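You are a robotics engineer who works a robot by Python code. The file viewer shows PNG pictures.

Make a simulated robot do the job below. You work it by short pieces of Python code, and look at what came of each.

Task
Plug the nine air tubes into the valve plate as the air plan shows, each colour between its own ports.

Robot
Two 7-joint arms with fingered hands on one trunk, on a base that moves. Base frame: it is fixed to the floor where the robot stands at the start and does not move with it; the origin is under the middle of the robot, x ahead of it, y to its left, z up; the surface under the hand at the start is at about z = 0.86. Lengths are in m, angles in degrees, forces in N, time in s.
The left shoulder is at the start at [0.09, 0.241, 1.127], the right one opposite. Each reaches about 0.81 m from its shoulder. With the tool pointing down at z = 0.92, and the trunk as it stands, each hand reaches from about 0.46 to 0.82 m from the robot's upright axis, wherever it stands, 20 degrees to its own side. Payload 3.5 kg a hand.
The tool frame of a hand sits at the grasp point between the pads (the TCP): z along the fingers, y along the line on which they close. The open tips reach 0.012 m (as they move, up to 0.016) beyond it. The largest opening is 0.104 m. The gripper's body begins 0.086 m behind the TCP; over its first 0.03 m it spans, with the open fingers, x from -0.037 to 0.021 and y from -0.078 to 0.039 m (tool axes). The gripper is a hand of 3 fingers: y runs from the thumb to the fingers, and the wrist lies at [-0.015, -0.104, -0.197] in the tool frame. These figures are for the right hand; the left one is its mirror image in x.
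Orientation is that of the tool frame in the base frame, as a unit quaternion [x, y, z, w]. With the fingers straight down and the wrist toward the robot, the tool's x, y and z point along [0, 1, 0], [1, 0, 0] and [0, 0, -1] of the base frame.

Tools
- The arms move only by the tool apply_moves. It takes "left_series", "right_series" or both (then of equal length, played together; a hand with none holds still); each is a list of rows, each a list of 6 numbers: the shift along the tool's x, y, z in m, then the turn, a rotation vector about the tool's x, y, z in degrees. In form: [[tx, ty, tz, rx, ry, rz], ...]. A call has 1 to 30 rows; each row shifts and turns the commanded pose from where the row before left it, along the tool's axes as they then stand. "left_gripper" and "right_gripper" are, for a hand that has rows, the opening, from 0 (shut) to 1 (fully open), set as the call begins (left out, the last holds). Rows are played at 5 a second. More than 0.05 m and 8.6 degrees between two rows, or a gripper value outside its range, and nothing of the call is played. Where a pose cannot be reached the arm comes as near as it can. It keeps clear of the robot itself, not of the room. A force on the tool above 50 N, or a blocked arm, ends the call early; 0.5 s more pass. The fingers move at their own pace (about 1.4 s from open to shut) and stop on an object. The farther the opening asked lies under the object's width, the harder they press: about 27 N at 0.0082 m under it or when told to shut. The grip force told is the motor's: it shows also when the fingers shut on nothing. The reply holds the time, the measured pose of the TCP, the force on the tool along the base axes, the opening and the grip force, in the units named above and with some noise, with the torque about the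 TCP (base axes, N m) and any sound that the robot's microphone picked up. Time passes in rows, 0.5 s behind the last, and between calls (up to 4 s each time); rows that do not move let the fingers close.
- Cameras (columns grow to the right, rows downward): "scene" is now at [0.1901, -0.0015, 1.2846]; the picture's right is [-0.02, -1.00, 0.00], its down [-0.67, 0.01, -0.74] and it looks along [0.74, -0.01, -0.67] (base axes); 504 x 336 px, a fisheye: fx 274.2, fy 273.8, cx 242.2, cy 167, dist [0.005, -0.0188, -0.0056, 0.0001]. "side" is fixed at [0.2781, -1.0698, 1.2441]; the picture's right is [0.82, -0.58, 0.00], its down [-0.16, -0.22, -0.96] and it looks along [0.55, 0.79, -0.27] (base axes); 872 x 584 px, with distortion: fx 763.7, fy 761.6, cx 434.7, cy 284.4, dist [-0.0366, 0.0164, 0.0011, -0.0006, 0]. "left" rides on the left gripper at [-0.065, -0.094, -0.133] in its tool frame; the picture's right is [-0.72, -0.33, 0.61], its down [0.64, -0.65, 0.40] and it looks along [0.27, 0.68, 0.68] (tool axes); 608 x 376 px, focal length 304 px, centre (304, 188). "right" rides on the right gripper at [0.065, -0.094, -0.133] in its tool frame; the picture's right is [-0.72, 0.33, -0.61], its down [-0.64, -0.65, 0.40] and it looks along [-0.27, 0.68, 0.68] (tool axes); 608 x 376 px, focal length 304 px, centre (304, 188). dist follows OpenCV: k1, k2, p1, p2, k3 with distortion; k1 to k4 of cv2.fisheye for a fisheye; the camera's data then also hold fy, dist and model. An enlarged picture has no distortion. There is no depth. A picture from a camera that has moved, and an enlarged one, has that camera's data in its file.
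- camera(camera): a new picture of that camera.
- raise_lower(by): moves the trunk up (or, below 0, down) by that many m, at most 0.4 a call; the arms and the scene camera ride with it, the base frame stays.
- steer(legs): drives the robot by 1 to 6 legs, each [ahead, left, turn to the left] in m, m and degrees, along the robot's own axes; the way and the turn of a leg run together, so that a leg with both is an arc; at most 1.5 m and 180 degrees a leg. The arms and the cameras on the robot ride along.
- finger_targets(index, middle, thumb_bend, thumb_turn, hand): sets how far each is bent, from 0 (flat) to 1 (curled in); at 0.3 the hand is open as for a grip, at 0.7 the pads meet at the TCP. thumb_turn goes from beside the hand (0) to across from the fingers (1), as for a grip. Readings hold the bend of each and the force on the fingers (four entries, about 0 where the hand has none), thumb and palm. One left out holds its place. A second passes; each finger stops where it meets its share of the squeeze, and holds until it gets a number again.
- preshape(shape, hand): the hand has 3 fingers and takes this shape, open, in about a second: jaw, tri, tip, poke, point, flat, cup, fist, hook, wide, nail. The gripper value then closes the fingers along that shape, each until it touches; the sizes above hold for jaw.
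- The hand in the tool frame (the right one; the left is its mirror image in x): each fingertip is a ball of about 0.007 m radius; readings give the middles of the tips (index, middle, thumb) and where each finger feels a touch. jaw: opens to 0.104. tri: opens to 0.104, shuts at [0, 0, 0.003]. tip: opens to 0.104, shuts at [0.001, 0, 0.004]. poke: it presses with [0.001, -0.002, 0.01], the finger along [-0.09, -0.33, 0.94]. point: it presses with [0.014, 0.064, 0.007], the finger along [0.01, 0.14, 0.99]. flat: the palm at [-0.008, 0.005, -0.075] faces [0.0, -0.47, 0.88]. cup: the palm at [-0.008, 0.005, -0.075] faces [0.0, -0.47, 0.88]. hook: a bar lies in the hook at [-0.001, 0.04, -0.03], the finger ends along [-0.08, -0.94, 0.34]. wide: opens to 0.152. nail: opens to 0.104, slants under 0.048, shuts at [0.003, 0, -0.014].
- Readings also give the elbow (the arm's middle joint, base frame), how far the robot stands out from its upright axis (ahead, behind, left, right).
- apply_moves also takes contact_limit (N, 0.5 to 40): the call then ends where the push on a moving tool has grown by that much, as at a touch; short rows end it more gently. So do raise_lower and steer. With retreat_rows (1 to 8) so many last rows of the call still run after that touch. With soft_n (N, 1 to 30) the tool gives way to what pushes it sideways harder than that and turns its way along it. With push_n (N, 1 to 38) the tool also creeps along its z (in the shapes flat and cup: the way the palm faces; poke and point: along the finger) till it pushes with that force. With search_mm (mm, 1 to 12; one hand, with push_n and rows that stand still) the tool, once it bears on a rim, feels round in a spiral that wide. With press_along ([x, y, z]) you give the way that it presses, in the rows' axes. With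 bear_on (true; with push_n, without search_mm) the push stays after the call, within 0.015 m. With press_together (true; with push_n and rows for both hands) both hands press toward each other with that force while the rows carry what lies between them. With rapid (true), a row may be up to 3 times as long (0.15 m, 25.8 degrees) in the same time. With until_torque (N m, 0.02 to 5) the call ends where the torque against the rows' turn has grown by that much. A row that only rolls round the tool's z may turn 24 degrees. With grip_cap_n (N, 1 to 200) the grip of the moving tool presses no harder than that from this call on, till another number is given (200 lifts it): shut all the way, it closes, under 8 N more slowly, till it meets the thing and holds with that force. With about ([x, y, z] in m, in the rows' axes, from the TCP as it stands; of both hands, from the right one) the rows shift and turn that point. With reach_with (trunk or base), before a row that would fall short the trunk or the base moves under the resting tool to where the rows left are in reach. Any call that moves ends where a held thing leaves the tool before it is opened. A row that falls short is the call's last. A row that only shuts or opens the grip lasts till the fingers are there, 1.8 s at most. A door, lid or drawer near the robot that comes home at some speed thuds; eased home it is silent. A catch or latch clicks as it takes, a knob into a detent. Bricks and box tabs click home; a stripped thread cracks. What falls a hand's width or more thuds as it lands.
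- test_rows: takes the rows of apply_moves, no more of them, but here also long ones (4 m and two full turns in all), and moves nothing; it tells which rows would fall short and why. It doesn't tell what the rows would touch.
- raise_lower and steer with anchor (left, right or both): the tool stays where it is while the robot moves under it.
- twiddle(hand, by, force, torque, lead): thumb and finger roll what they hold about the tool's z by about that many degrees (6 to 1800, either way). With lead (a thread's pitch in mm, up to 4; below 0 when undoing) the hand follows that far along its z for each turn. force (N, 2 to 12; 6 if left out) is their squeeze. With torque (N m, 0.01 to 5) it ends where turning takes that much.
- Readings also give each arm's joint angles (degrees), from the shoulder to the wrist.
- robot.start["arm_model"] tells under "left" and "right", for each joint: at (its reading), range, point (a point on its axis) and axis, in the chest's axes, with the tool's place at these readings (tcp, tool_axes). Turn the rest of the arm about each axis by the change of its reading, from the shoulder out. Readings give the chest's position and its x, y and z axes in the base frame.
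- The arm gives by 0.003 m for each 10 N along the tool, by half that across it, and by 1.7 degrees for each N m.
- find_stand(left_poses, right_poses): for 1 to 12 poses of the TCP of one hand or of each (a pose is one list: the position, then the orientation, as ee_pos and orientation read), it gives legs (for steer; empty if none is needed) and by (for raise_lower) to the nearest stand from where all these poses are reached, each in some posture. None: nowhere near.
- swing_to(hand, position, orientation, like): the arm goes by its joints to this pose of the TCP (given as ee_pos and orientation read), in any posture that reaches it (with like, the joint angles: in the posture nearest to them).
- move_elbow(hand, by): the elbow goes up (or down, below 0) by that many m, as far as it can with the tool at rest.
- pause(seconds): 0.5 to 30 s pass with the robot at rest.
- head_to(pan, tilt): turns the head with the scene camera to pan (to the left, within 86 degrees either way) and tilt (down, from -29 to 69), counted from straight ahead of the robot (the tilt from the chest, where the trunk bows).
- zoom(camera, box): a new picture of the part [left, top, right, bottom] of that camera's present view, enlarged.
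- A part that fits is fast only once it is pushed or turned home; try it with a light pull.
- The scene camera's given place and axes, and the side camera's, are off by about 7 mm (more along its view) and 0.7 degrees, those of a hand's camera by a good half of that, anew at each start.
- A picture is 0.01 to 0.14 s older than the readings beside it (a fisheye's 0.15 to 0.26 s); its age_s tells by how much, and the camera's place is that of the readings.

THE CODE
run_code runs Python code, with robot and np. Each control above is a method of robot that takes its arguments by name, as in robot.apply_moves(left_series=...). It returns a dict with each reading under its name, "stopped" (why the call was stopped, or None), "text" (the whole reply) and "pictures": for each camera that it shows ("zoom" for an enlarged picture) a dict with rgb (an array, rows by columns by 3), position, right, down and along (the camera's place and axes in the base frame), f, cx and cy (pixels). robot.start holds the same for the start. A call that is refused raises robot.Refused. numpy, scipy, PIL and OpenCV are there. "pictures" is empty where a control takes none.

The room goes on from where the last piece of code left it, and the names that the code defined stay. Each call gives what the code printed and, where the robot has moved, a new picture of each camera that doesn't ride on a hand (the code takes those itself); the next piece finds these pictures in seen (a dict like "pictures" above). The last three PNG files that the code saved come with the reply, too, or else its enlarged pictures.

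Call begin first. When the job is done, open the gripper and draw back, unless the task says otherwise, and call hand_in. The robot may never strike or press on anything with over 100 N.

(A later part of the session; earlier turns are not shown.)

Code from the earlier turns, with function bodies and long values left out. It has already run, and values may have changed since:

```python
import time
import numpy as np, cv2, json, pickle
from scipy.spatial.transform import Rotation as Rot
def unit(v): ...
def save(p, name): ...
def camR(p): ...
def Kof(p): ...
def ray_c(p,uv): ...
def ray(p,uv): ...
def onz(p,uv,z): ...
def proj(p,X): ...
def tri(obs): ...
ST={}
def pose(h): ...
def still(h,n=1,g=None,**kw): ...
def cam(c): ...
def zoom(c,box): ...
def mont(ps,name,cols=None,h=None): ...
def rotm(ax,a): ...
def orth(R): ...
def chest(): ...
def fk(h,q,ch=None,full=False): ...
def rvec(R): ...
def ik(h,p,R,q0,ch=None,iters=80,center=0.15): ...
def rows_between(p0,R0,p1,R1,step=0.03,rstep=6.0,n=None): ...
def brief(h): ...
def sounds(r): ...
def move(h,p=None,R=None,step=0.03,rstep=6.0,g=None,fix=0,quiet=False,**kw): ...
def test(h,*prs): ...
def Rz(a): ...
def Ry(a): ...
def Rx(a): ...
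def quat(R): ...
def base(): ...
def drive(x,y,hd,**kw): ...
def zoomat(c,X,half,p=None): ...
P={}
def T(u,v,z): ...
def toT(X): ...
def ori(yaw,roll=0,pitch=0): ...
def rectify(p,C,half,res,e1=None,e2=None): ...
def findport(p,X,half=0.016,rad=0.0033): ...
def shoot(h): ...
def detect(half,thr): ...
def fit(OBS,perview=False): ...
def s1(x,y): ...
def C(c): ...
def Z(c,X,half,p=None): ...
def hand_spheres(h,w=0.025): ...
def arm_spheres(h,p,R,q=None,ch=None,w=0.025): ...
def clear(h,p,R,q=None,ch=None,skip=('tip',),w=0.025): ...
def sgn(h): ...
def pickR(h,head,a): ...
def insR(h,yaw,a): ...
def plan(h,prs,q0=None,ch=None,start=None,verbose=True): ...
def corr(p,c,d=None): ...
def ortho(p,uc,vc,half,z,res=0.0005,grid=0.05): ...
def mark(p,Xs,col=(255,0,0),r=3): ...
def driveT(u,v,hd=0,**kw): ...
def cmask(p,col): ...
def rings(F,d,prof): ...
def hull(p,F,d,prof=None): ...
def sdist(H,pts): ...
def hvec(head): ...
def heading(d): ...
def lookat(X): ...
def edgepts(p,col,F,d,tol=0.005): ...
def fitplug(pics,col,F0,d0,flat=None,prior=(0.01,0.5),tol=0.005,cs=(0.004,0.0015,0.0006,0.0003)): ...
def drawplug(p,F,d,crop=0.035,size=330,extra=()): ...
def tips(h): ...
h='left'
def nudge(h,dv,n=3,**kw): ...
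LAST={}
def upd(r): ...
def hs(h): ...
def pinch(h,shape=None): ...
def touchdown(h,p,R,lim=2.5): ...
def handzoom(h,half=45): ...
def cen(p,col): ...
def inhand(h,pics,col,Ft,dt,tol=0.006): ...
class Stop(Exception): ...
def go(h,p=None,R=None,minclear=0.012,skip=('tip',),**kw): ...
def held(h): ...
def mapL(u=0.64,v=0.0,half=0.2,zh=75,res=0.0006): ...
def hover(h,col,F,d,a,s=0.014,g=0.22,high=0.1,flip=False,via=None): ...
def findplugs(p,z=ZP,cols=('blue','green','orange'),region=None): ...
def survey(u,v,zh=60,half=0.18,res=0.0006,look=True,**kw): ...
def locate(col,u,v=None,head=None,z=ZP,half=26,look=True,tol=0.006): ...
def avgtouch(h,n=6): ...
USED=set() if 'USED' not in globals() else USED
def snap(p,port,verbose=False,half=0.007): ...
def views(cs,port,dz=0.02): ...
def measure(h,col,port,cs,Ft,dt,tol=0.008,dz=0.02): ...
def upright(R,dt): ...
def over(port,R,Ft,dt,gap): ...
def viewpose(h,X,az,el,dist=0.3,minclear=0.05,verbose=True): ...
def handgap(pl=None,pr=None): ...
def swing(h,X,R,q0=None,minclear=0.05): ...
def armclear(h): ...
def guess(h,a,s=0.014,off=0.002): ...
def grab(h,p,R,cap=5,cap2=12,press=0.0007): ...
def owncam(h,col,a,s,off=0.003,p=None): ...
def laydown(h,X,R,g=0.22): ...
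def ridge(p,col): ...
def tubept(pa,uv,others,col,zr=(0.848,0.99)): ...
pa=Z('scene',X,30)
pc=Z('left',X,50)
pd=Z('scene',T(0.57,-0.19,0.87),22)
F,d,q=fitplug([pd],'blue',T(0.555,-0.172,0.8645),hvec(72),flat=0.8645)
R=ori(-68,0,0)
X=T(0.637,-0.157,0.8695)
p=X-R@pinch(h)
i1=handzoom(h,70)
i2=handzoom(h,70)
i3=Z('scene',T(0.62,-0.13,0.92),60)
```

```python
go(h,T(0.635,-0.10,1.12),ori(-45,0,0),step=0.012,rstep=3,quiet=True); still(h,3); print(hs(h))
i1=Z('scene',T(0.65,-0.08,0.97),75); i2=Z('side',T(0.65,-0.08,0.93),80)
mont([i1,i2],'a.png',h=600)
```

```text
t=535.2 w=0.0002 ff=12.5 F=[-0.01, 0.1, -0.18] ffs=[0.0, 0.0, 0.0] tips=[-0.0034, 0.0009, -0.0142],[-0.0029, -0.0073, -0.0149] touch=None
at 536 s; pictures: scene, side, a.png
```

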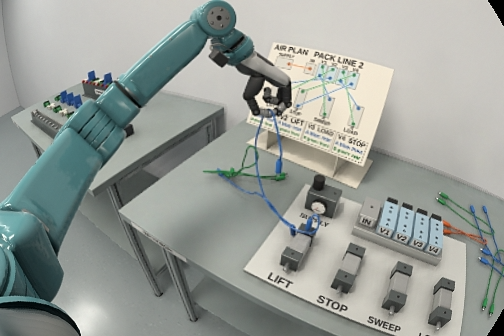

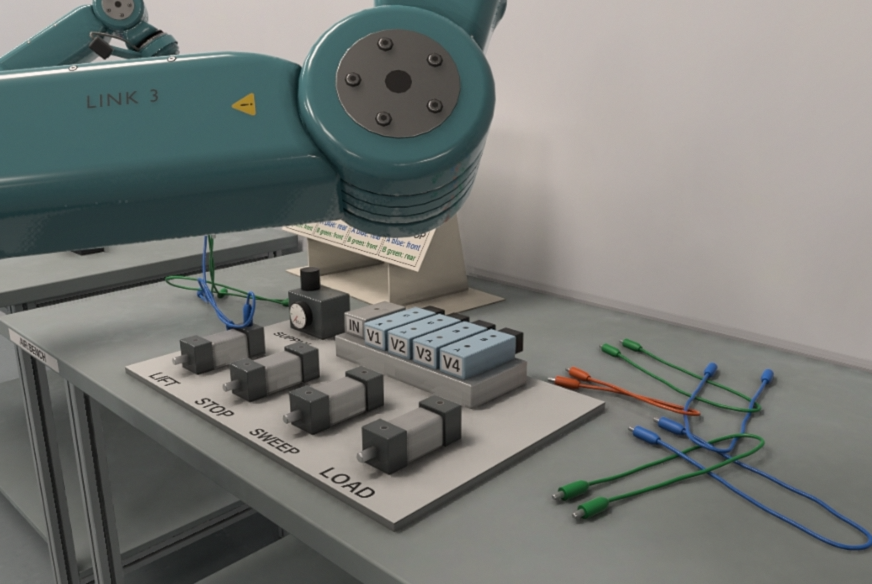

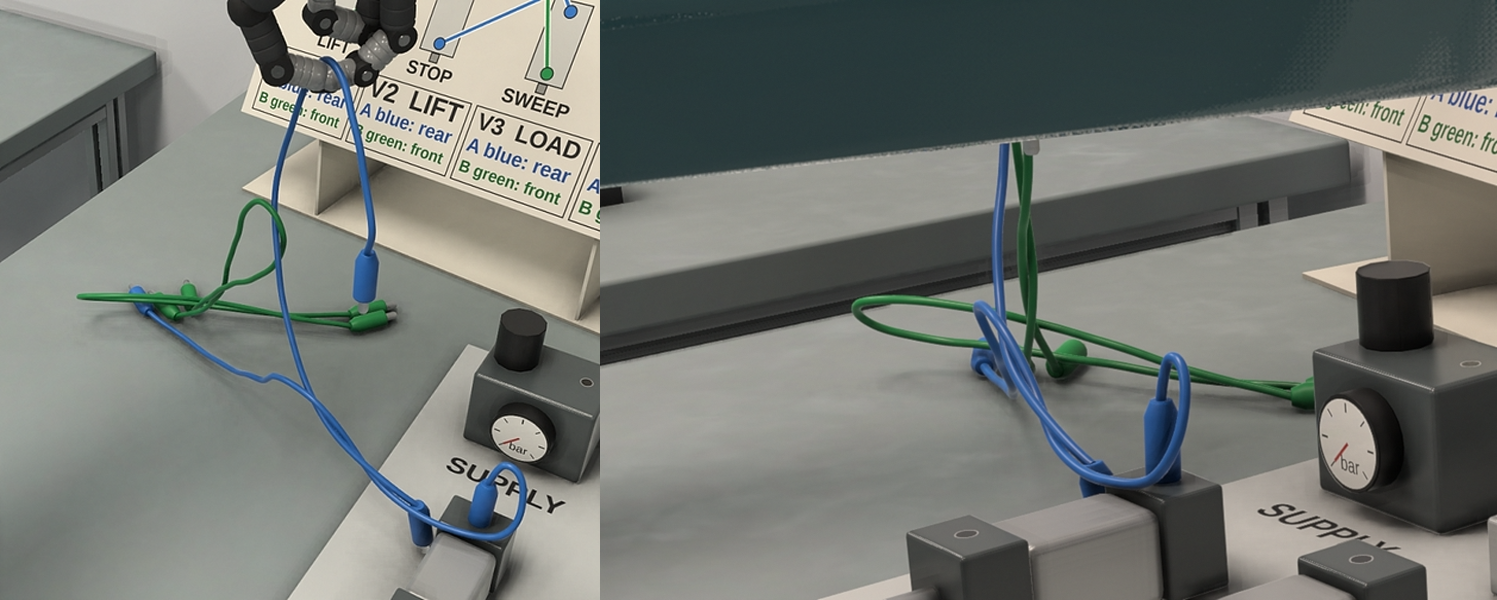

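```python
go(h,T(0.62,-0.08,1.22),ori(-45,0,-15),step=0.01,rstep=3,quiet=True); still(h,3); print(hs(h))
i1=Z('scene',T(0.65,-0.08,0.97),75)
go(h,T(0.60,-0.07,1.32),ori(-45,0,-25),step=0.01,rstep=3,quiet=True); still(h,3); print(hs(h))
i2=Z('scene',T(0.65,-0.08,0.97),75)
mont([i1,i2],'a.png',h=504)
```

```text
t=540.0 w=0.0002 ff=11.3 F=[0.2, -0.11, -0.8] ffs=[0.1, 0.0, 0.0] tips=[-0.0034, 0.0009, -0.0142],[-0.0029, -0.0073, -0.0149] touch=None
t=544.0 w=0.0002 ff=12.4 F=[0.12, -0.14, -0.54] ffs=[0.1, 0.1, 0.0] tips=[-0.0034, 0.0009, -0.0142],[-0.0029, -0.0073, -0.0149] touch=None
at 544 s; pictures: scene, side, a.png
```

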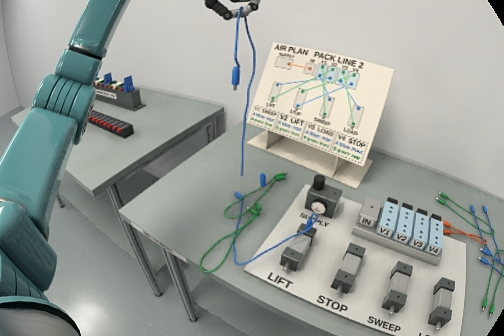

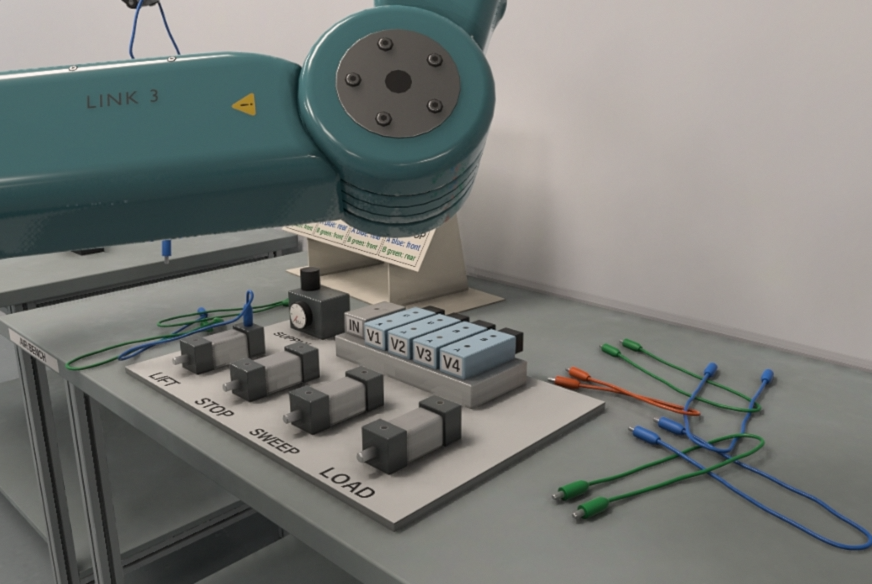

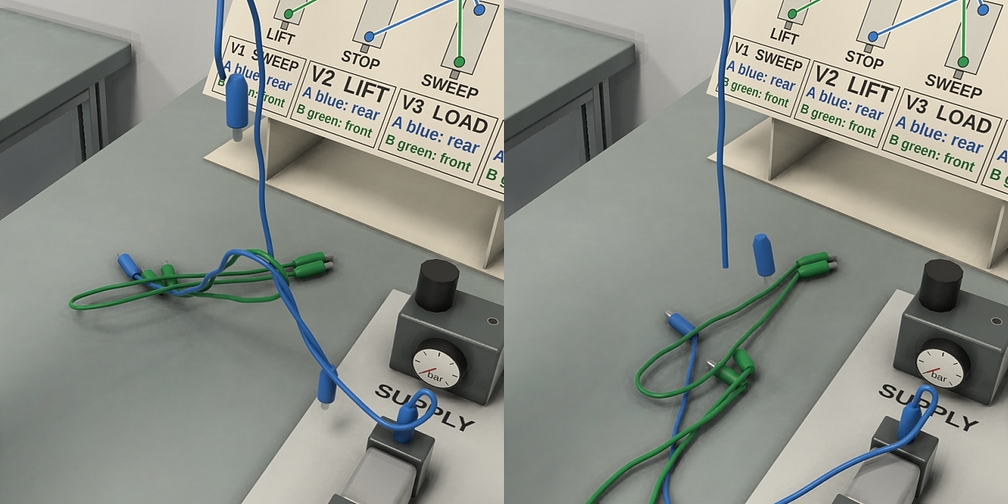

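```python
ims=[]
for i in range(3):
    upd(robot.pause(seconds=5)); ims.append(Z('scene',T(0.6,-0.07,0.94),30))
L,im=survey(0.6,-0.04,zh=75,half=0.22,look=False)
mont(ims,'b.png',h=330); save(im,'a.png')
```

```text
0 blue [ 0.655 -0.017] 72 0.64
at 565 s; pictures: scene, side, b.png, a.png
```

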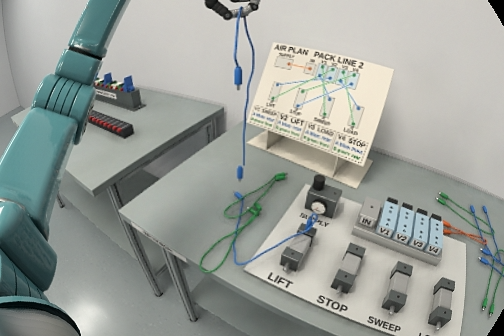

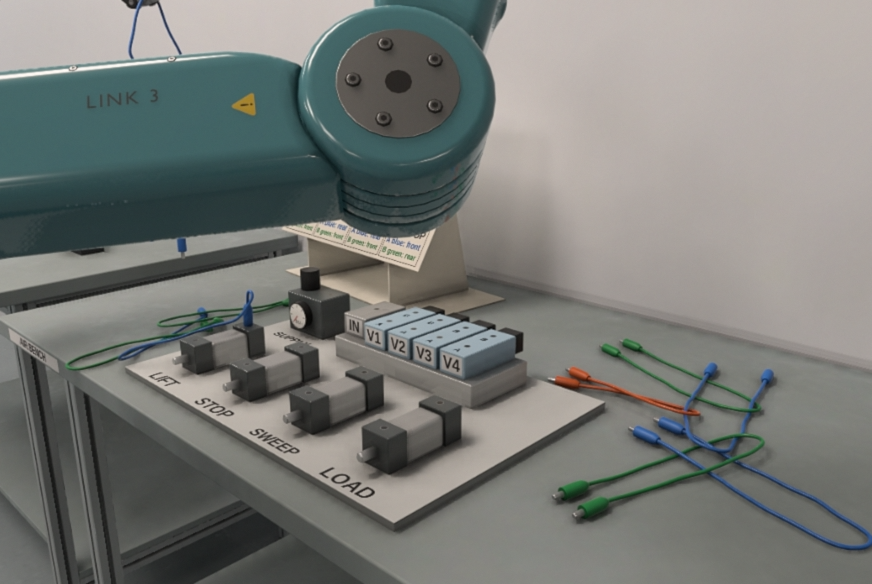

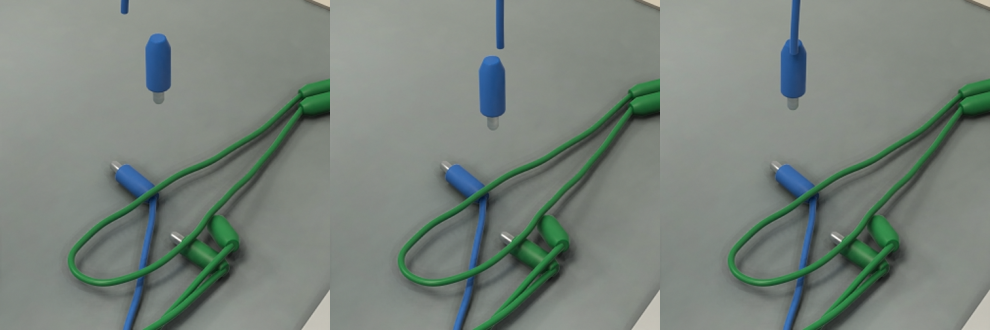

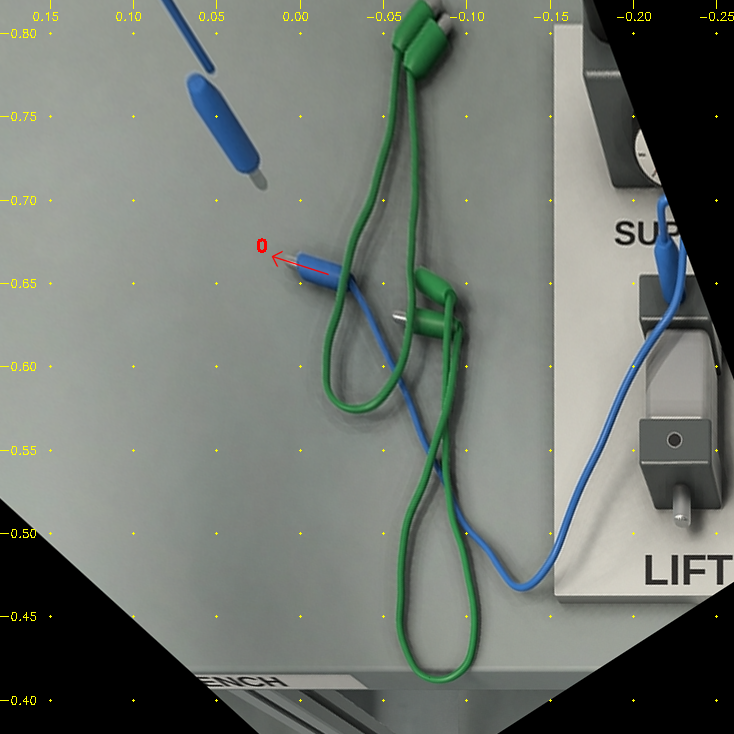

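```python
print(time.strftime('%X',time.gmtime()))
def smooth(h,p,R=None,n=25):
    "one call, eased at both ends"
    p0,R0=pose(h); R=R0 if R is None else R; p=np.array(p,float)
    t=test(h,(p,R)).split('\n')[0]
    if 'every row' not in t: raise Stop('reach: '+t)
    rv=rvec(R0.T@R); s=np.linspace(0,1,n+1); s=s-np.sin(2*np.pi*s)/(2*np.pi); rows=[]
    for a,b in zip(s[:-1],s[1:]):
        Ri=R0@Rot.from_rotvec(rv*a).as_matrix(); rows.append([float(x) for x in np.r_[Ri.T@(p-p0)*(b-a),np.degrees(rv)*(b-a)]])
    r=upd(robot.apply_moves(**{h+'_series':rows}))
    if r['stopped']: raise Stop(r['stopped'])
    return r
smooth('left',T(0.58,-0.15,1.41),ori(-50,0,-35),20)
smooth('left',T(0.58,-0.40,1.41),ori(-55,0,-35),30); print(brief('left'))
upd(robot.preshape(shape='tri',hand='right')); still('right',6,g=0.35); print(ST['right_fingertips'])
upd(robot.pause(seconds=25))
lookat(T(0.6,-0.4,1.02))
mont([Z('scene',T(0.6,-0.4,1.02),50),Z('side',T(0.6,-0.4,1.0),70),C('right')],'a.png',h=376)
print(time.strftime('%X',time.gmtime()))
```

```text
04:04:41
left p=[ 0.644  -0.2829  1.4116] z=[ 0.42 -0.4  -0.82] y=[ 0.59 -0.56  0.58] F=[-1.5, 0.6, 1.4] w=0.0002 ff=11.5 q=[111.8, 15.0, -43.3, 75.8, 79.7, -70.5, 9.6]
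[[0.0077, 0.0254, 0.0038], [-0.0093, 0.0248, 0.0045], [0.0001, -0.0258, 0.0026]]
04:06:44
at 610 s; pictures: scene, side, a.png
```

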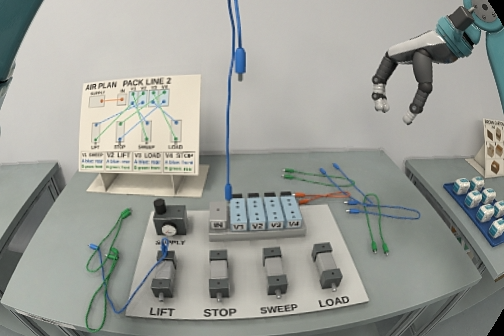

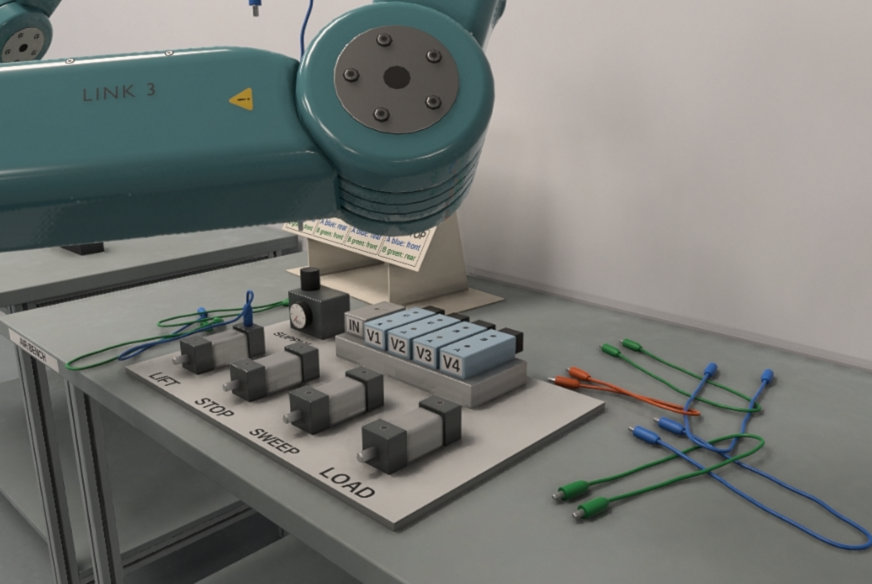

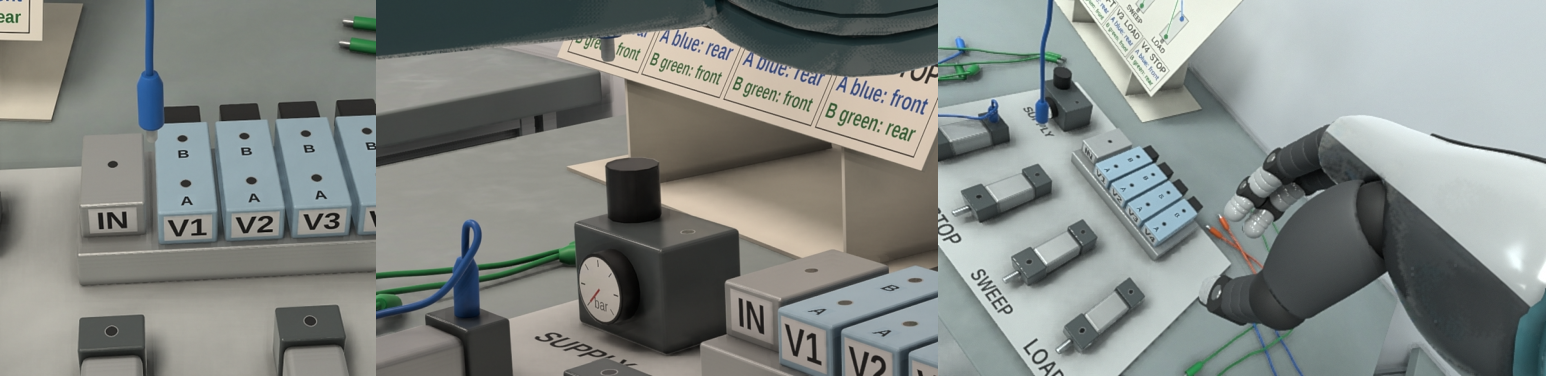

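```python
lib17 = r'''
def smooth(h,p,R=None,n=25):
    "one call, eased at both ends"
    p0,R0=pose(h); R=R0 if R is None else R; p=np.array(p,float)
    t=test(h,(p,R)).split('\n')[0]
    if 'every row' not in t: raise Stop('reach: '+t)
    rv=rvec(R0.T@R); s=np.linspace(0,1,n+1); s=s-np.sin(2*np.pi*s)/(2*np.pi); rows=[]
    for a,b in zip(s[:-1],s[1:]):
        Ri=R0@Rot.from_rotvec(rv*a).as_matrix(); rows.append([float(x) for x in np.r_[Ri.T@(p-p0)*(b-a),np.degrees(rv)*(b-a)]])
    r=upd(robot.apply_moves(**{h+'_series':rows}))
    if r['stopped']: raise Stop(r['stopped'])
    return r
DOWN=np.array([0,0,-1.])
def blobs(p,col,X):
    m=cmask(p,col).astype(np.uint8); sc=p['f']/((X-p['position'])@p['along']); k=max(3,int(0.0075*sc)|1)
    op=cv2.morphologyEx(m,cv2.MORPH_OPEN,cv2.getStructuringElement(cv2.MORPH_ELLIPSE,(k,k)))
    n,lab,st,ce=cv2.connectedComponentsWithStats(op)
    return [ce[i]+0.5 for i in range(1,n) if st[i,4]>0.00008*sc*sc]
def hanging(col,X,cs,halves=(45,90),maxd=0.08):
    pics=[Z(c,X,hf) for c,hf in zip(cs,halves)]; best=None
    for a in blobs(pics[0],col,X):
        for b in blobs(pics[1],col,X):
            Y,e=tri([(pics[0],a),(pics[1],b)]); dd=np.linalg.norm(Y-X); s=e[0]+0.05*dd
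            if e[0]<0.005 and dd<maxd and(best is None or s<best[0]): best=(s,Y)
    if best is None: mont(pics,'a.png'); raise Stop('no hanging plug found')
    F,d,q=fitplug(pics,col,best[1]+DOWN*0.014,DOWN,prior=(0.01,0.15))
    print('hanging',toT(F),toT(d).round(2),q)
    return F,d,[drawplug(p,F,d,size=280) for p in pics],q
def airpose(h,F,d,yaw,a,s):
    R=insR(h,yaw,a); ax=np.cross(DOWN,d); n=np.linalg.norm(ax)
    if n>1e-6: R=rotm(ax/n,np.arcsin(n))@R
    nv=R@np.array([sgn(h)*np.sin(np.radians(a)),0,np.cos(np.radians(a))])
    return F-d*s-R@pinch(h),R,nv
'''
open('lib17.py','w').write(lib17); exec(lib17)
F,d,ims,q=hanging('blue',T(0.6,-0.385,1.045),['scene','right'])
h='right'; p,R,nv=airpose(h,F,d,20,58,0.016)
plan(h,[(p-nv*0.08,R),(p,R),(P['V4A']+[0,0,0.02],R)])
go(h,p-nv*0.06,R,quiet=True); go(h,p-nv*0.035,R,fix=1); print(brief(h))
F,d,ims2,q=hanging('blue',F-d*0.014,['scene','right'],(28,70))
mont(ims+ims2+[C('right')],'a.png',h=280)
```

```text
hanging [ 0.5907 -0.3813  1.0667] [-0.01 -0.   -1.  ] [(214, 0.97), (131, 0.8)]
err 0.0000 margin 11 (0.1756, 'mid', 'valves') [ 77.  32. -49.  88.  78. -72.  36.]
err 0.0000 margin 44 (0.1755, 'fing', 'valves') [ 79.  26. -54.  94.  71. -70.  49.]
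err 0.0000 margin 44 (0.0295, 'mid', 'valves') [ 73.  24. -49.  46.  88. -61.  -5.]
right p=[ 0.6702 -0.2974  1.0856] z=[-0.28  0.45 -0.85] y=[ 0.86  0.51 -0.01] F=[-0.2, -0.3, 0.2] w=0.0372 ff=0.0 q=[74.3, 25.7, -45.2, 91.4, 70.3, -75.5, 41.9]
hanging [ 0.5897 -0.3816  1.0666] [-0.03 -0.01 -1.  ] [(260, 0.8), (260, 0.66)]
at 620 s; pictures: scene, side, a.png
```

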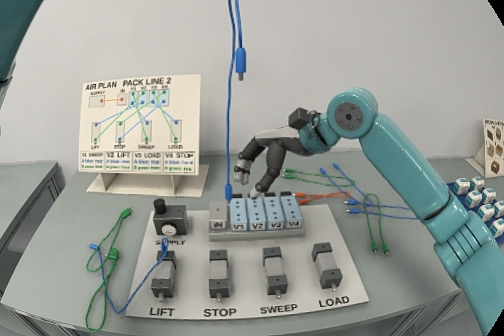

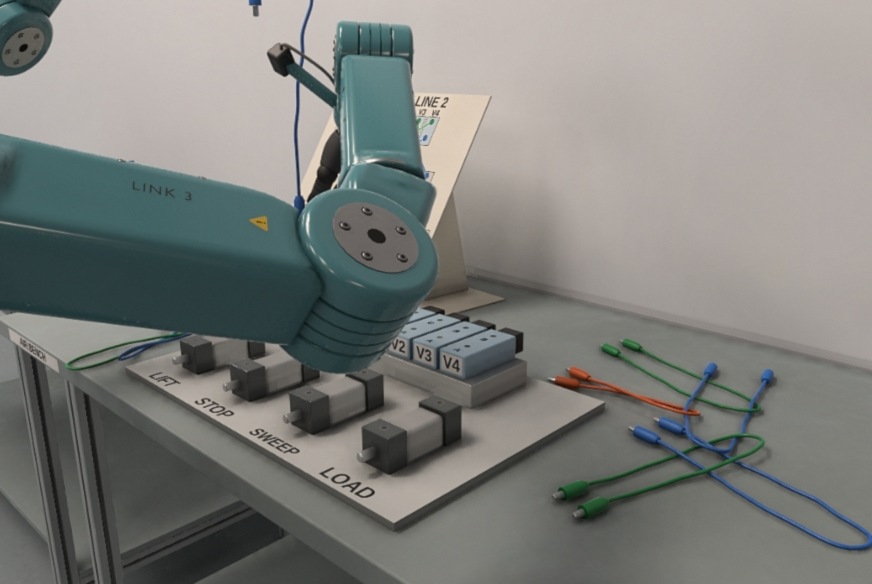

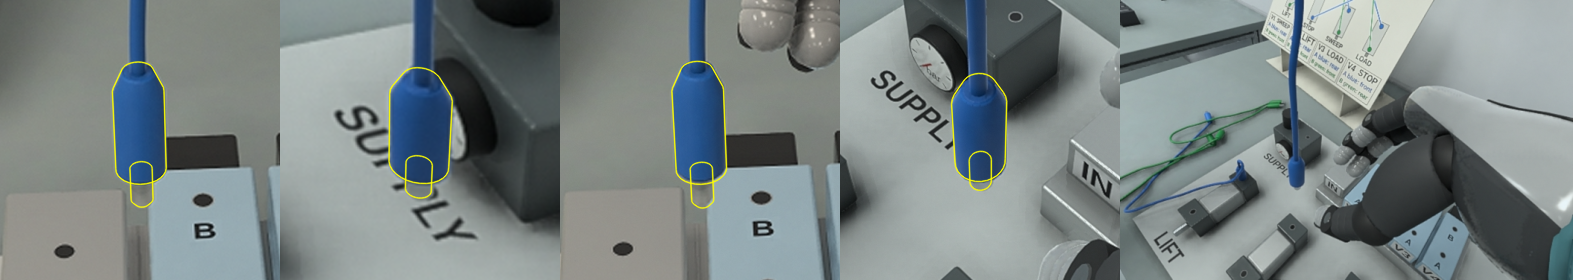

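```python
p,R,nv=airpose(h,F,DOWN,20,58,0.016)
go(h,p,R,step=0.008,fix=2); i0=handzoom(h,55); print(pose(h)[0]-p)
still(h,12,g=0.0,grip_cap_n=5); print(hs(h)); i1=handzoom(h,55); j1=Z('scene',F,22)
still(h,6,g=0.0,grip_cap_n=12); print(hs(h))
still(h,6,g=0.0,grip_cap_n=22); print(hs(h)); i2=handzoom(h,55); j2=Z('scene',F,22)
P0,R0=pose(h)
F2,d2,Ft,dt=inhand(h,[j2,i2],'blue',R0.T@(F-P0),R0.T@DOWN)
mont([i0,i1,j1,drawplug(i2,F2,d2),drawplug(j2,F2,d2)],'a.png',h=300)
```

```text
[ 0.      0.0012 -0.0006]
t=629.3 w=0.004 ff=4.1 F=[-0.11, 0.07, 0.0] ffs=[2.5, 1.7, 3.5] tips=[0.0094, 0.0111, 0.0041],[-0.0005, -0.0125, 0.0028] touch=[[0.0076, 0.0055, 0.0034], [-0.0035, 0.0033, 0.0089], [0.0014, -0.0058, 0.0035]]
t=631.3 w=0.0023 ff=12.1 F=[0.13, -0.16, -0.03] ffs=[8.4, 0.0, 9.4] tips=[0.0094, 0.0111, 0.0041],[0.0, -0.0091, 0.0018] touch=[[0.0079, 0.008, 0.004], None, [0.0006, -0.0039, 0.0029]]
t=632.7 w=0.0007 ff=22.1 F=[0.09, 0.02, 0.3] ffs=[15.3, 0.0, 19.1] tips=[0.0066, 0.011, 0.0053],[-0.0015, -0.0062, 0.0021] touch=[[0.0059, 0.0076, 0.004], None, [-0.0011, -0.0031, 0.0033]]
in hand: a=70 ytilt=-4 s=15.1 off=1.9 offy=0.6 tilt=12 [(260, 0.65), (236, 0.56)]
at 633 s; pictures: scene, side, a.png
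```

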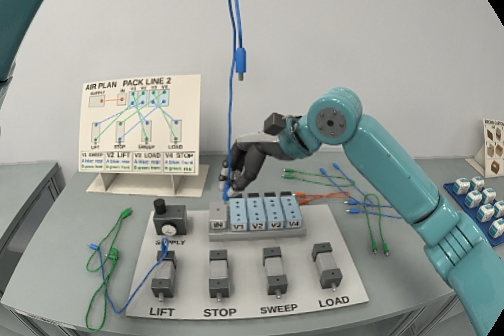

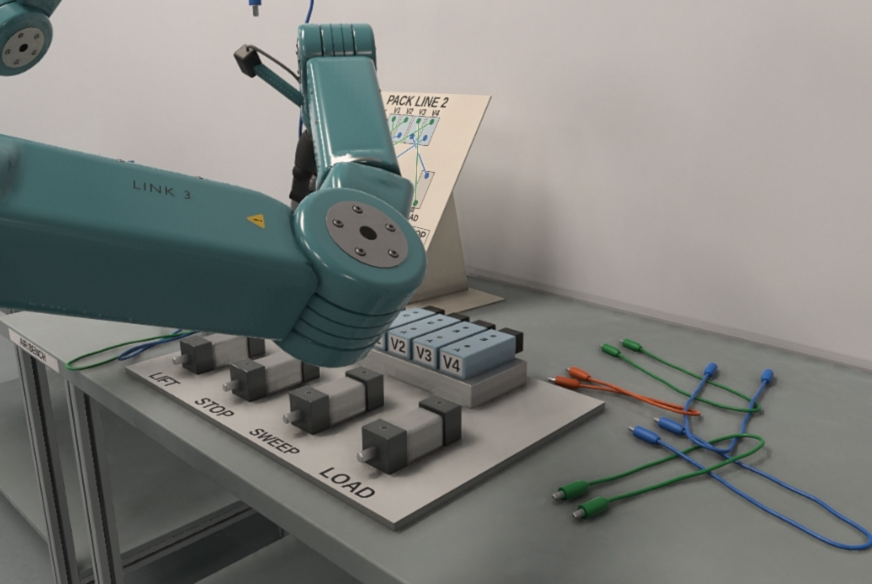

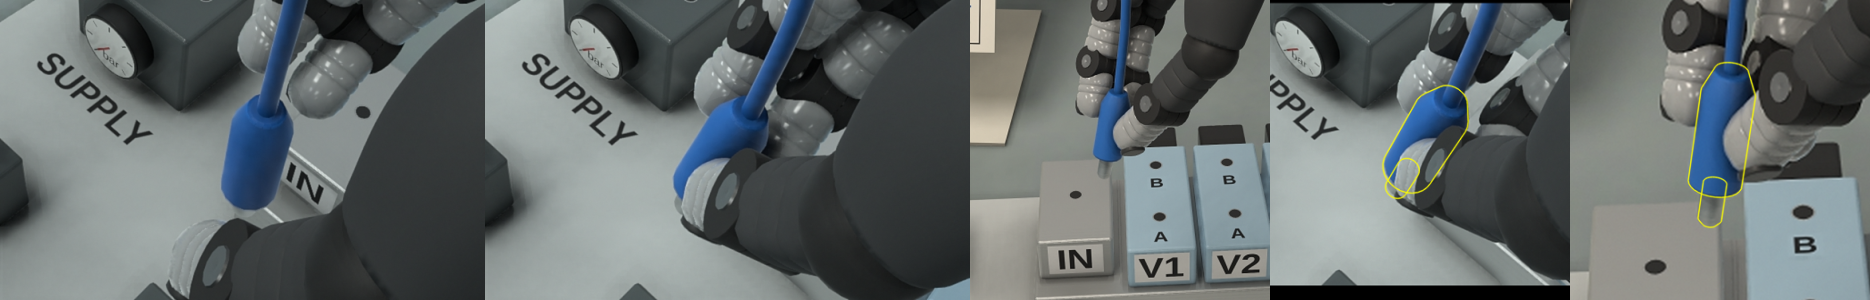

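```python
still(h,2); print(ST['right_fingertips'],ST['right_bend'],ST['right_finger forces'],LAST.get('right_touch'))
mont([Z('scene',F,14),handzoom(h,40),Z('left',F,31)],'a.png',h=420)
```

```text
[[0.0032, 0.0125, 0.0041], [-0.0105, -0.0035, 0.0001], [-0.0013, -0.0082, 0.0015]] [0.65, 0.74, 0.69, 1.0] [16.4, 0.0, 0.1, 0.1, 22.5, 0.0] [[0.0027, 0.009, 0.0042], None, [-0.0023, -0.0035, 0.0027]]
at 636 s; pictures: scene, side, a.png
```

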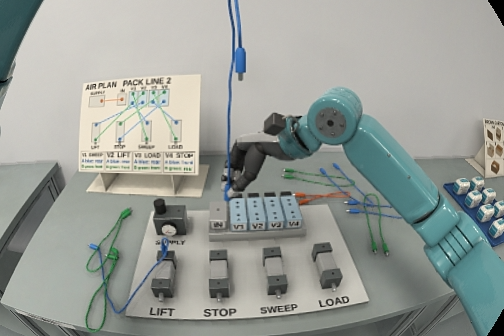

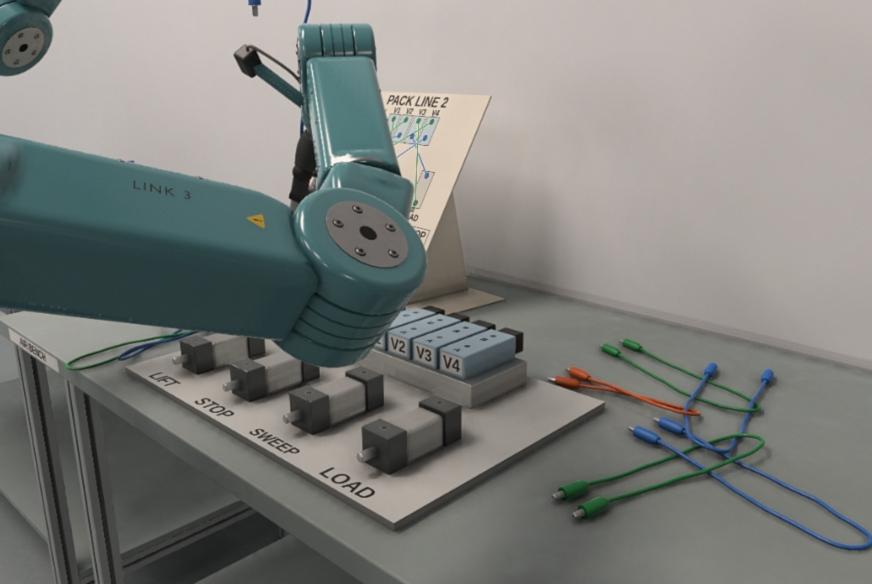

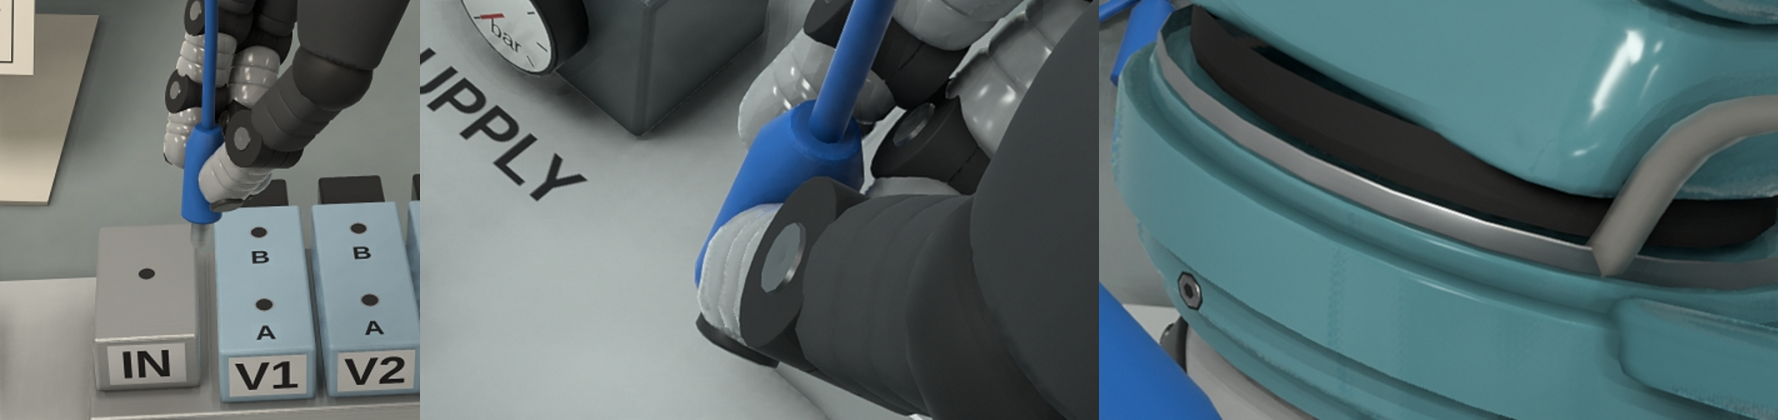

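```python
lib18 = r'''
def erows(h,p,R,n):
    p0,R0=pose(h); R=R0 if R is None else R; p=p0 if p is None else np.array(p,float)
    rv=rvec(R0.T@R); s=np.linspace(0,1,n+1); s=s-np.sin(2*np.pi*s)/(2*np.pi); rows=[]
    for a,b in zip(s[:-1],s[1:]):
        Ri=R0@Rot.from_rotvec(rv*a).as_matrix(); rows.append([float(x) for x in np.r_[Ri.T@(p-p0)*(b-a),np.degrees(rv)*(b-a)]])
    q=np.array(ST[h+'_joint angles'],float); wc=(9,); path=[]
    for t in np.linspace(0,1,13)[1:]:
        pi=p0+(p-p0)*t; Ri=R0@Rot.from_rotvec(rv*t).as_matrix(); q,e,m=ik(h,pi,Ri,q,iters=12,center=0); wc=min(wc,clear(h,pi,Ri,q)); path.append(arm_spheres(h,pi,Ri,q))
    return rows,wc,path
def both(pl,Rl,pr,Rr,n=20,minclear=0.012,mingap=0.02):
    a,ca,A=erows('left',pl,Rl,n); b,cb,B=erows('right',pr,Rr,n)
    gap=min(float((np.linalg.norm(x[1][:,None]-y[1][None],axis=2)-x[2][:,None]-y[2][None]).min()) for x,y in zip(A,B))
    if min(ca,cb)[0]<minclear or gap<mingap: raise Stop('clearance %s %s gap %.3f'%(ca,cb,gap))
    t=robot.test_rows(left_series=a,right_series=b)['text'].split('\n')[0]
    if 'every row' not in t: raise Stop('reach: '+t)
    r=upd(robot.apply_moves(left_series=a,right_series=b))
    if r['stopped']: raise Stop(r['stopped'])
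    return gap
def fitcheck(q): 
    return sum(1 for n,f in q if n>40 and f>0.4)>=2
'''
open('lib18.py','w').write(lib18); exec(lib18)
still(h,5,g=0.0,grip_cap_n=14); print(hs(h))
port='V4A'; Ft,dt=guess(h,64,0.015,0.0); R=upright(insR(h,20,60),dt); p=over(port,R,Ft,dt,0.03)
print(both(T(0.62,-0.38,1.21),ori(-55,0,-10),p+[0,0,0.02],R,25)); go(h,p,R,fix=1); print(hs(h),brief(h))
lookat(P[port])
F,d,Ft,dt,ims,q=measure(h,'blue',port,['scene','right'],Ft,dt,dz=0.035)
mont(ims+[C('left')],'a.png',h=376)
```

```text
t=639.5 w=0.0002 ff=6.8 F=[-0.17, 0.01, -0.06] ffs=[6.3, 0.0, 9.6] tips=[0.0101, 0.0107, 0.0047],[-0.0005, -0.0075, 0.0032] touch=[[0.0075, 0.008, 0.0044], None, [-0.0009, -0.0028, 0.0036]]
0.13488682435491822
t=646.4 w=0.0002 ff=10.3 F=[0.1, -0.2, 0.5] ffs=[7.1, 0.0, 12.9] tips=[0.0103, 0.0098, 0.0056],[-0.0022, -0.0077, 0.0028] touch=[[0.0086, 0.0069, 0.0043], None, [-0.0027, -0.0044, 0.0033]] right p=[ 0.7951 -0.399   0.9788] z=[-0.22  0.37 -0.9 ] y=[0.86 0.51 0.  ] F=[0.1, -0.2, 0.5] w=0.0002 ff=10.3 q=[73.0, 24.6, -42.9, 55.6, 74.6, -66.7, 3.5]
a=72 ytilt=1 s=14.8 off=1.3 offy=1.8 | tilt=7.5 tip [-0.4  5.4 29.1] [(213, 0.56), (208, 0.5)] [(4, [-0.8, 0.6]), (4, [-1.5, 1.0])]
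at 649 s; pictures: scene, side, a.png
```

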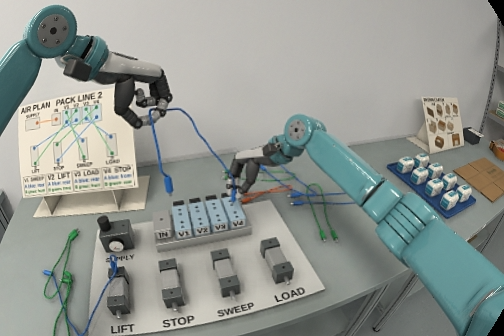

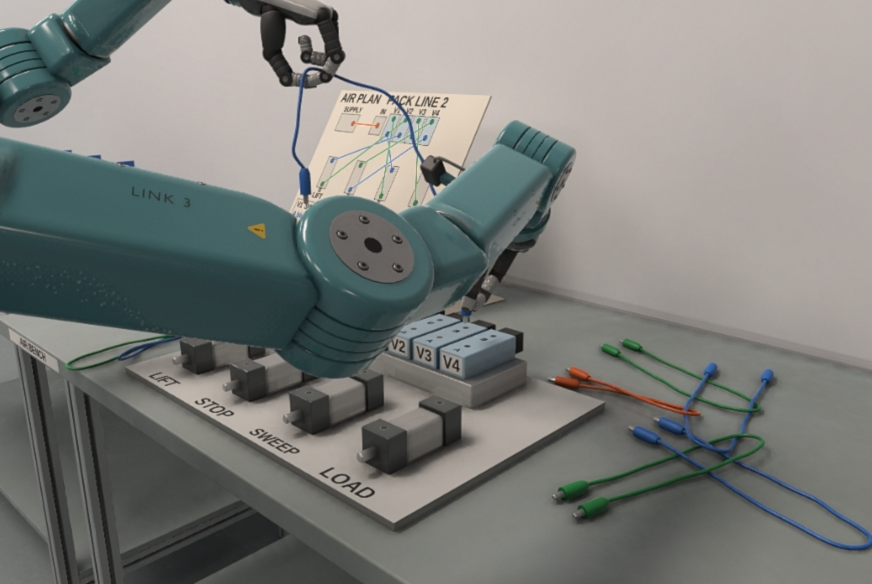

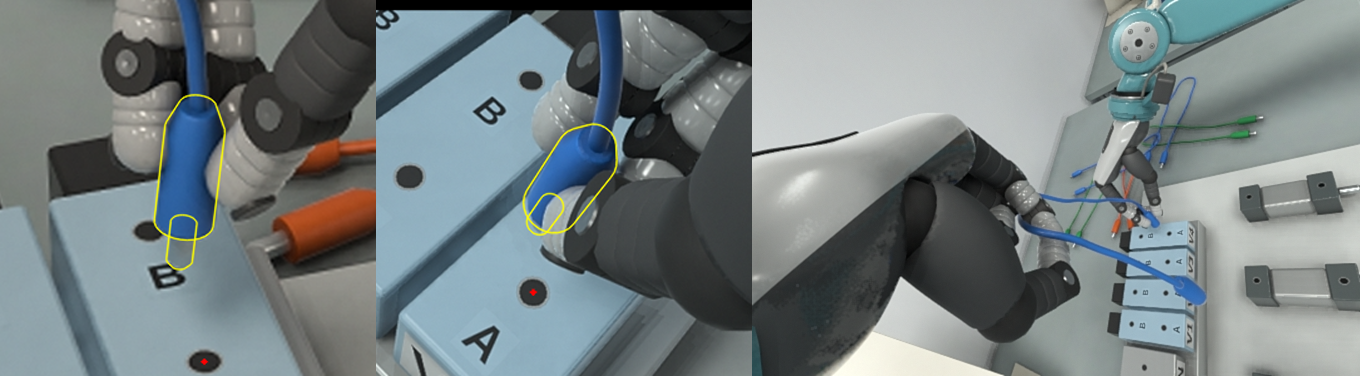

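```python
lib19 = r'''
def align(h,col,port,cs,Ft,dt,gap=0.003,turn=True,tolxy=0.0009,minclear=-0.003):
    R=upright(pose(h)[1],dt) if turn else pose(h)[1]; p=over(port,R,Ft,dt,gap+0.002)
    go(h,p,R,step=0.006,rstep=2,fix=1,minclear=minclear,quiet=True)
    for i in range(4):
        if not held(h): raise Stop('lost hold')
        F,d,Ft,dt,ims,q=measure(h,col,port,cs,Ft,dt,tol=0.004)
        if not fitcheck(q): mont(ims,'a.png'); raise Stop('poor fit')
        e=P[port]-(F+d*0.011)
        if np.hypot(e[0],e[1])<tolxy or i==3: break
        nudge(h,[e[0]*0.85,e[1]*0.85,np.clip(e[2]+gap,-0.001,0.003)],2)
    return Ft,dt,e,ims
def push(h,port,e,fmax=24):
    z0=pose(h)[0][2]+e[2]; dep=lambda:(z0-pose(h)[0][2])*1000; log=[]; snapd=False
    nudge(h,[e[0]*0.5,e[1]*0.5,min(0,e[2]+0.001)],2); f=np.zeros(3); entered=False
    for i in range(32):
        lat=np.clip(f[:2]*0.00012,-0.0005,0.0005)
        r=nudge(h,[lat[0],lat[1],-0.001 if not entered else -0.0013],3); f=np.array(LAST[h+'_mean force']); log.append('%.1f:%.1f'%(dep(),f[2]))
        if 'snap' in r['text'] or 'click' in r['text']: snapd=True; break
        if r['stopped'] or not held(h): log.append(str(r['stopped'])+' held=%s'%held(h)); break
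        if not entered and f[2]>3:
            if dep()<1.3: log.append('ON RIM?'); break
            entered=True
        if f[2]>fmax or np.hypot(f[0],f[1])>8 or dep()>17: log.append('LIMIT %s'%f); break
    print('push',' '.join(log),'SNAP' if snapd else '',sounds(r)); return snapd,z0
def pulltest(h,z0,g=0.22):
    log=[]; f=np.array(LAST.get(h+'_mean force',[0,0,9.]))
    if f[2]<7:
        for i in range(4):
            nudge(h,[0,0,-0.001],3); f=np.array(LAST[h+'_mean force']); log.append('%.1f:%.1f'%((z0-pose(h)[0][2])*1000,f[2]))
            if f[2]>7: break
    for i in range(12):
        lat=np.clip(f[:2]*0.00012,-0.0005,0.0005)
        r=nudge(h,[lat[0],lat[1],0.002 if f[2]>5 else 0.001],3); f=np.array(LAST[h+'_mean force']); log.append('%.1f:%.1f'%((z0-pose(h)[0][2])*1000,f[2]))
        if f[2]<-2.5 or (z0-pose(h)[0][2])<0.004: break
    ok=f[2]<-2.5; print('pull',' '.join(log),'HOLDS' if ok else 'NOT HOLDING')
    nudge(h,[0,0,-0.001],1)
    if ok: still(h,5,g=g)
    return ok
def retreat(h,back=0.03,up=0.07):
    p0,R0=pose(h); b=-unit(R0[:,2]*[1,1,0])
    r=move(h,p0+b*back*0.7+[0,0,0.012],step=0.005,contact_limit=4,quiet=True)
    if not r['stopped']: r=move(h,p0+b*(back+0.02)+[0,0,up],step=0.01,contact_limit=4,quiet=True)
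    if r['stopped']: raise Stop('retreat: '+r['stopped'])
'''
open('lib19.py','w').write(lib19); exec(lib19)
Ft,dt,e,ims=align(h,'blue',port,['scene','left','right'],Ft,dt); print(hs(h))
mont(ims,'a.png',h=400)
```

```text
a=71 ytilt=1 s=16.4 off=1.7 offy=2.8 | tilt=0.6 tip [ 1.8 -1.2  3.3] [(198, 0.6), (104, 0.66), (189, 0.56)] [(3, [-0.7, 0.6]), (7, [-1.0, -0.4]), (3, [-1.7, 0.5])]
a=71 ytilt=0 s=16.4 off=1.2 offy=3.5 | tilt=0.7 tip [-0.4 -0.6  3.9] [(198, 0.58), (106, 0.62), (194, 0.49)] [(3, [-0.7, 0.6]), (6, [-1.0, -0.5]), (2, [-0.5, 0.1])]
t=652.1 w=0.0002 ff=9.8 F=[-0.06, -0.19, 0.04] ffs=[7.2, 0.0, 12.8] tips=[0.0103, 0.0098, 0.0056],[-0.0022, -0.0077, 0.0028] touch=[[0.0079, 0.0075, 0.0046], None, [-0.0033, -0.0038, 0.0027]]
at 652 s; pictures: scene, side, a.png
```

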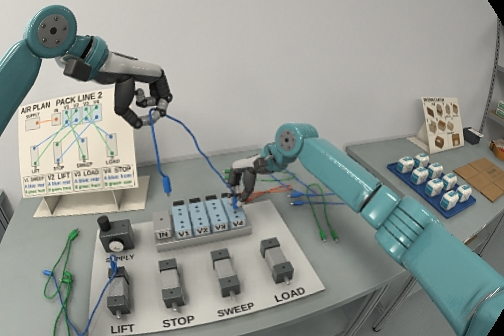

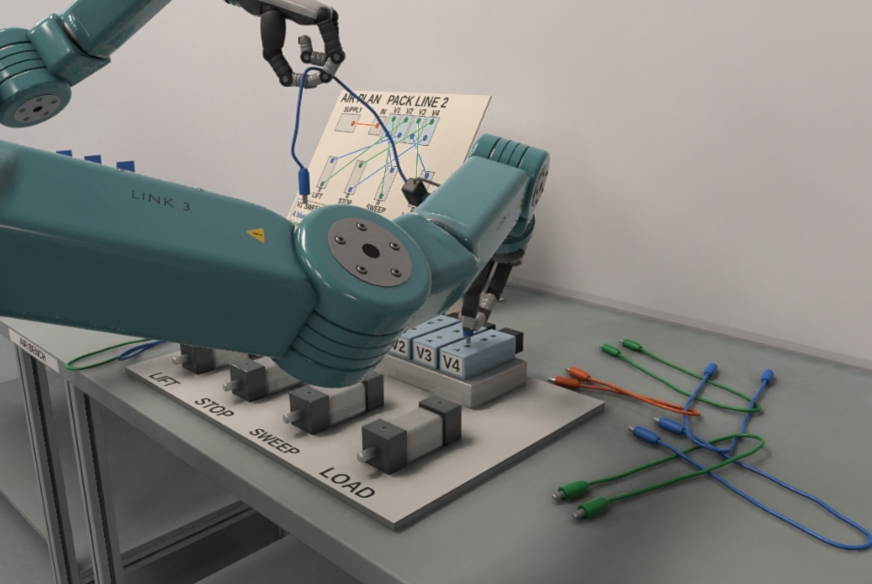

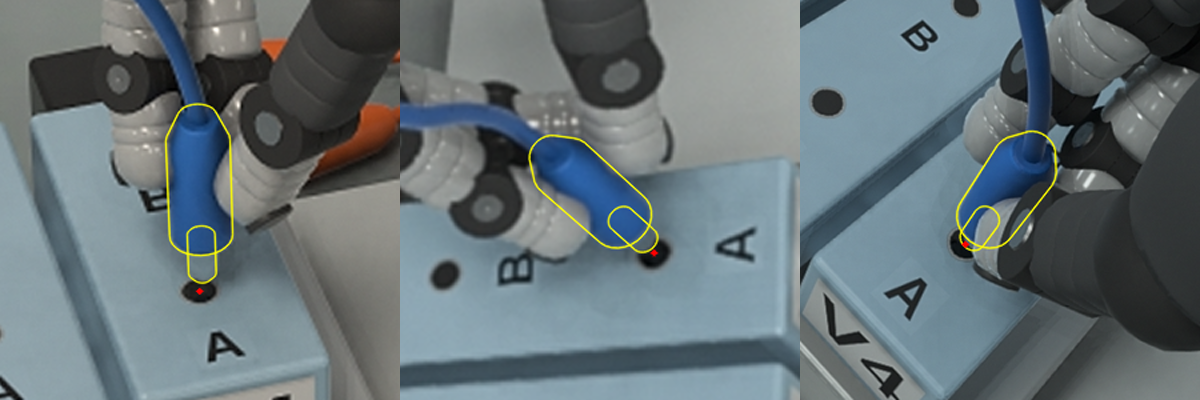

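```python
still(h,4,g=0.0,grip_cap_n=24)
ok,z0=push(h,port,e); print(hs(h))
ims=[Z('scene',P[port]+[0,0,0.015],16),Z('left',P[port]+[0,0,0.015],32)]
if ok and pulltest(h,z0,g=0.26):
    USED.add(port); retreat(h); ims+=[Z('scene',P[port]+[0,0,0.015],16)]
mont(ims,'a.png',h=376)
```

```text
push -1.0:0.4 -0.6:0.8 0.4:1.0 2.0:1.4 2.3:2.2 3.2:3.0 4.4:3.4 3.9:4.0 5.6:4.7 6.1:5.9 6.0:7.5 7.5:8.2 8.0:10.1 6.9:10.3 7.2:11.3 8.6:13.0 8.9:14.5 9.4:15.9 13.0:13.6 SNAP ['heard: snap']
t=673.2 w=0.0002 ff=24.1 F=[-0.76, -1.62, 13.61] ffs=[14.5, 0.0, 30.5] tips=[0.0143, 0.006, 0.0046],[-0.0004, -0.0054, 0.0022] touch=[[0.0133, 0.0067, 0.0005], None, [-0.0009, -0.0025, 0.0044]]
pull 12.9:10.7 12.7:8.2 12.6:4.7 12.5:3.6 12.4:2.4 12.4:2.5 11.3:2.0 10.7:-0.1 10.7:1.5 8.5:0.1 8.5:0.2 8.7:-0.0 NOT HOLDING
at 686 s; pictures: scene, side, a.png
```

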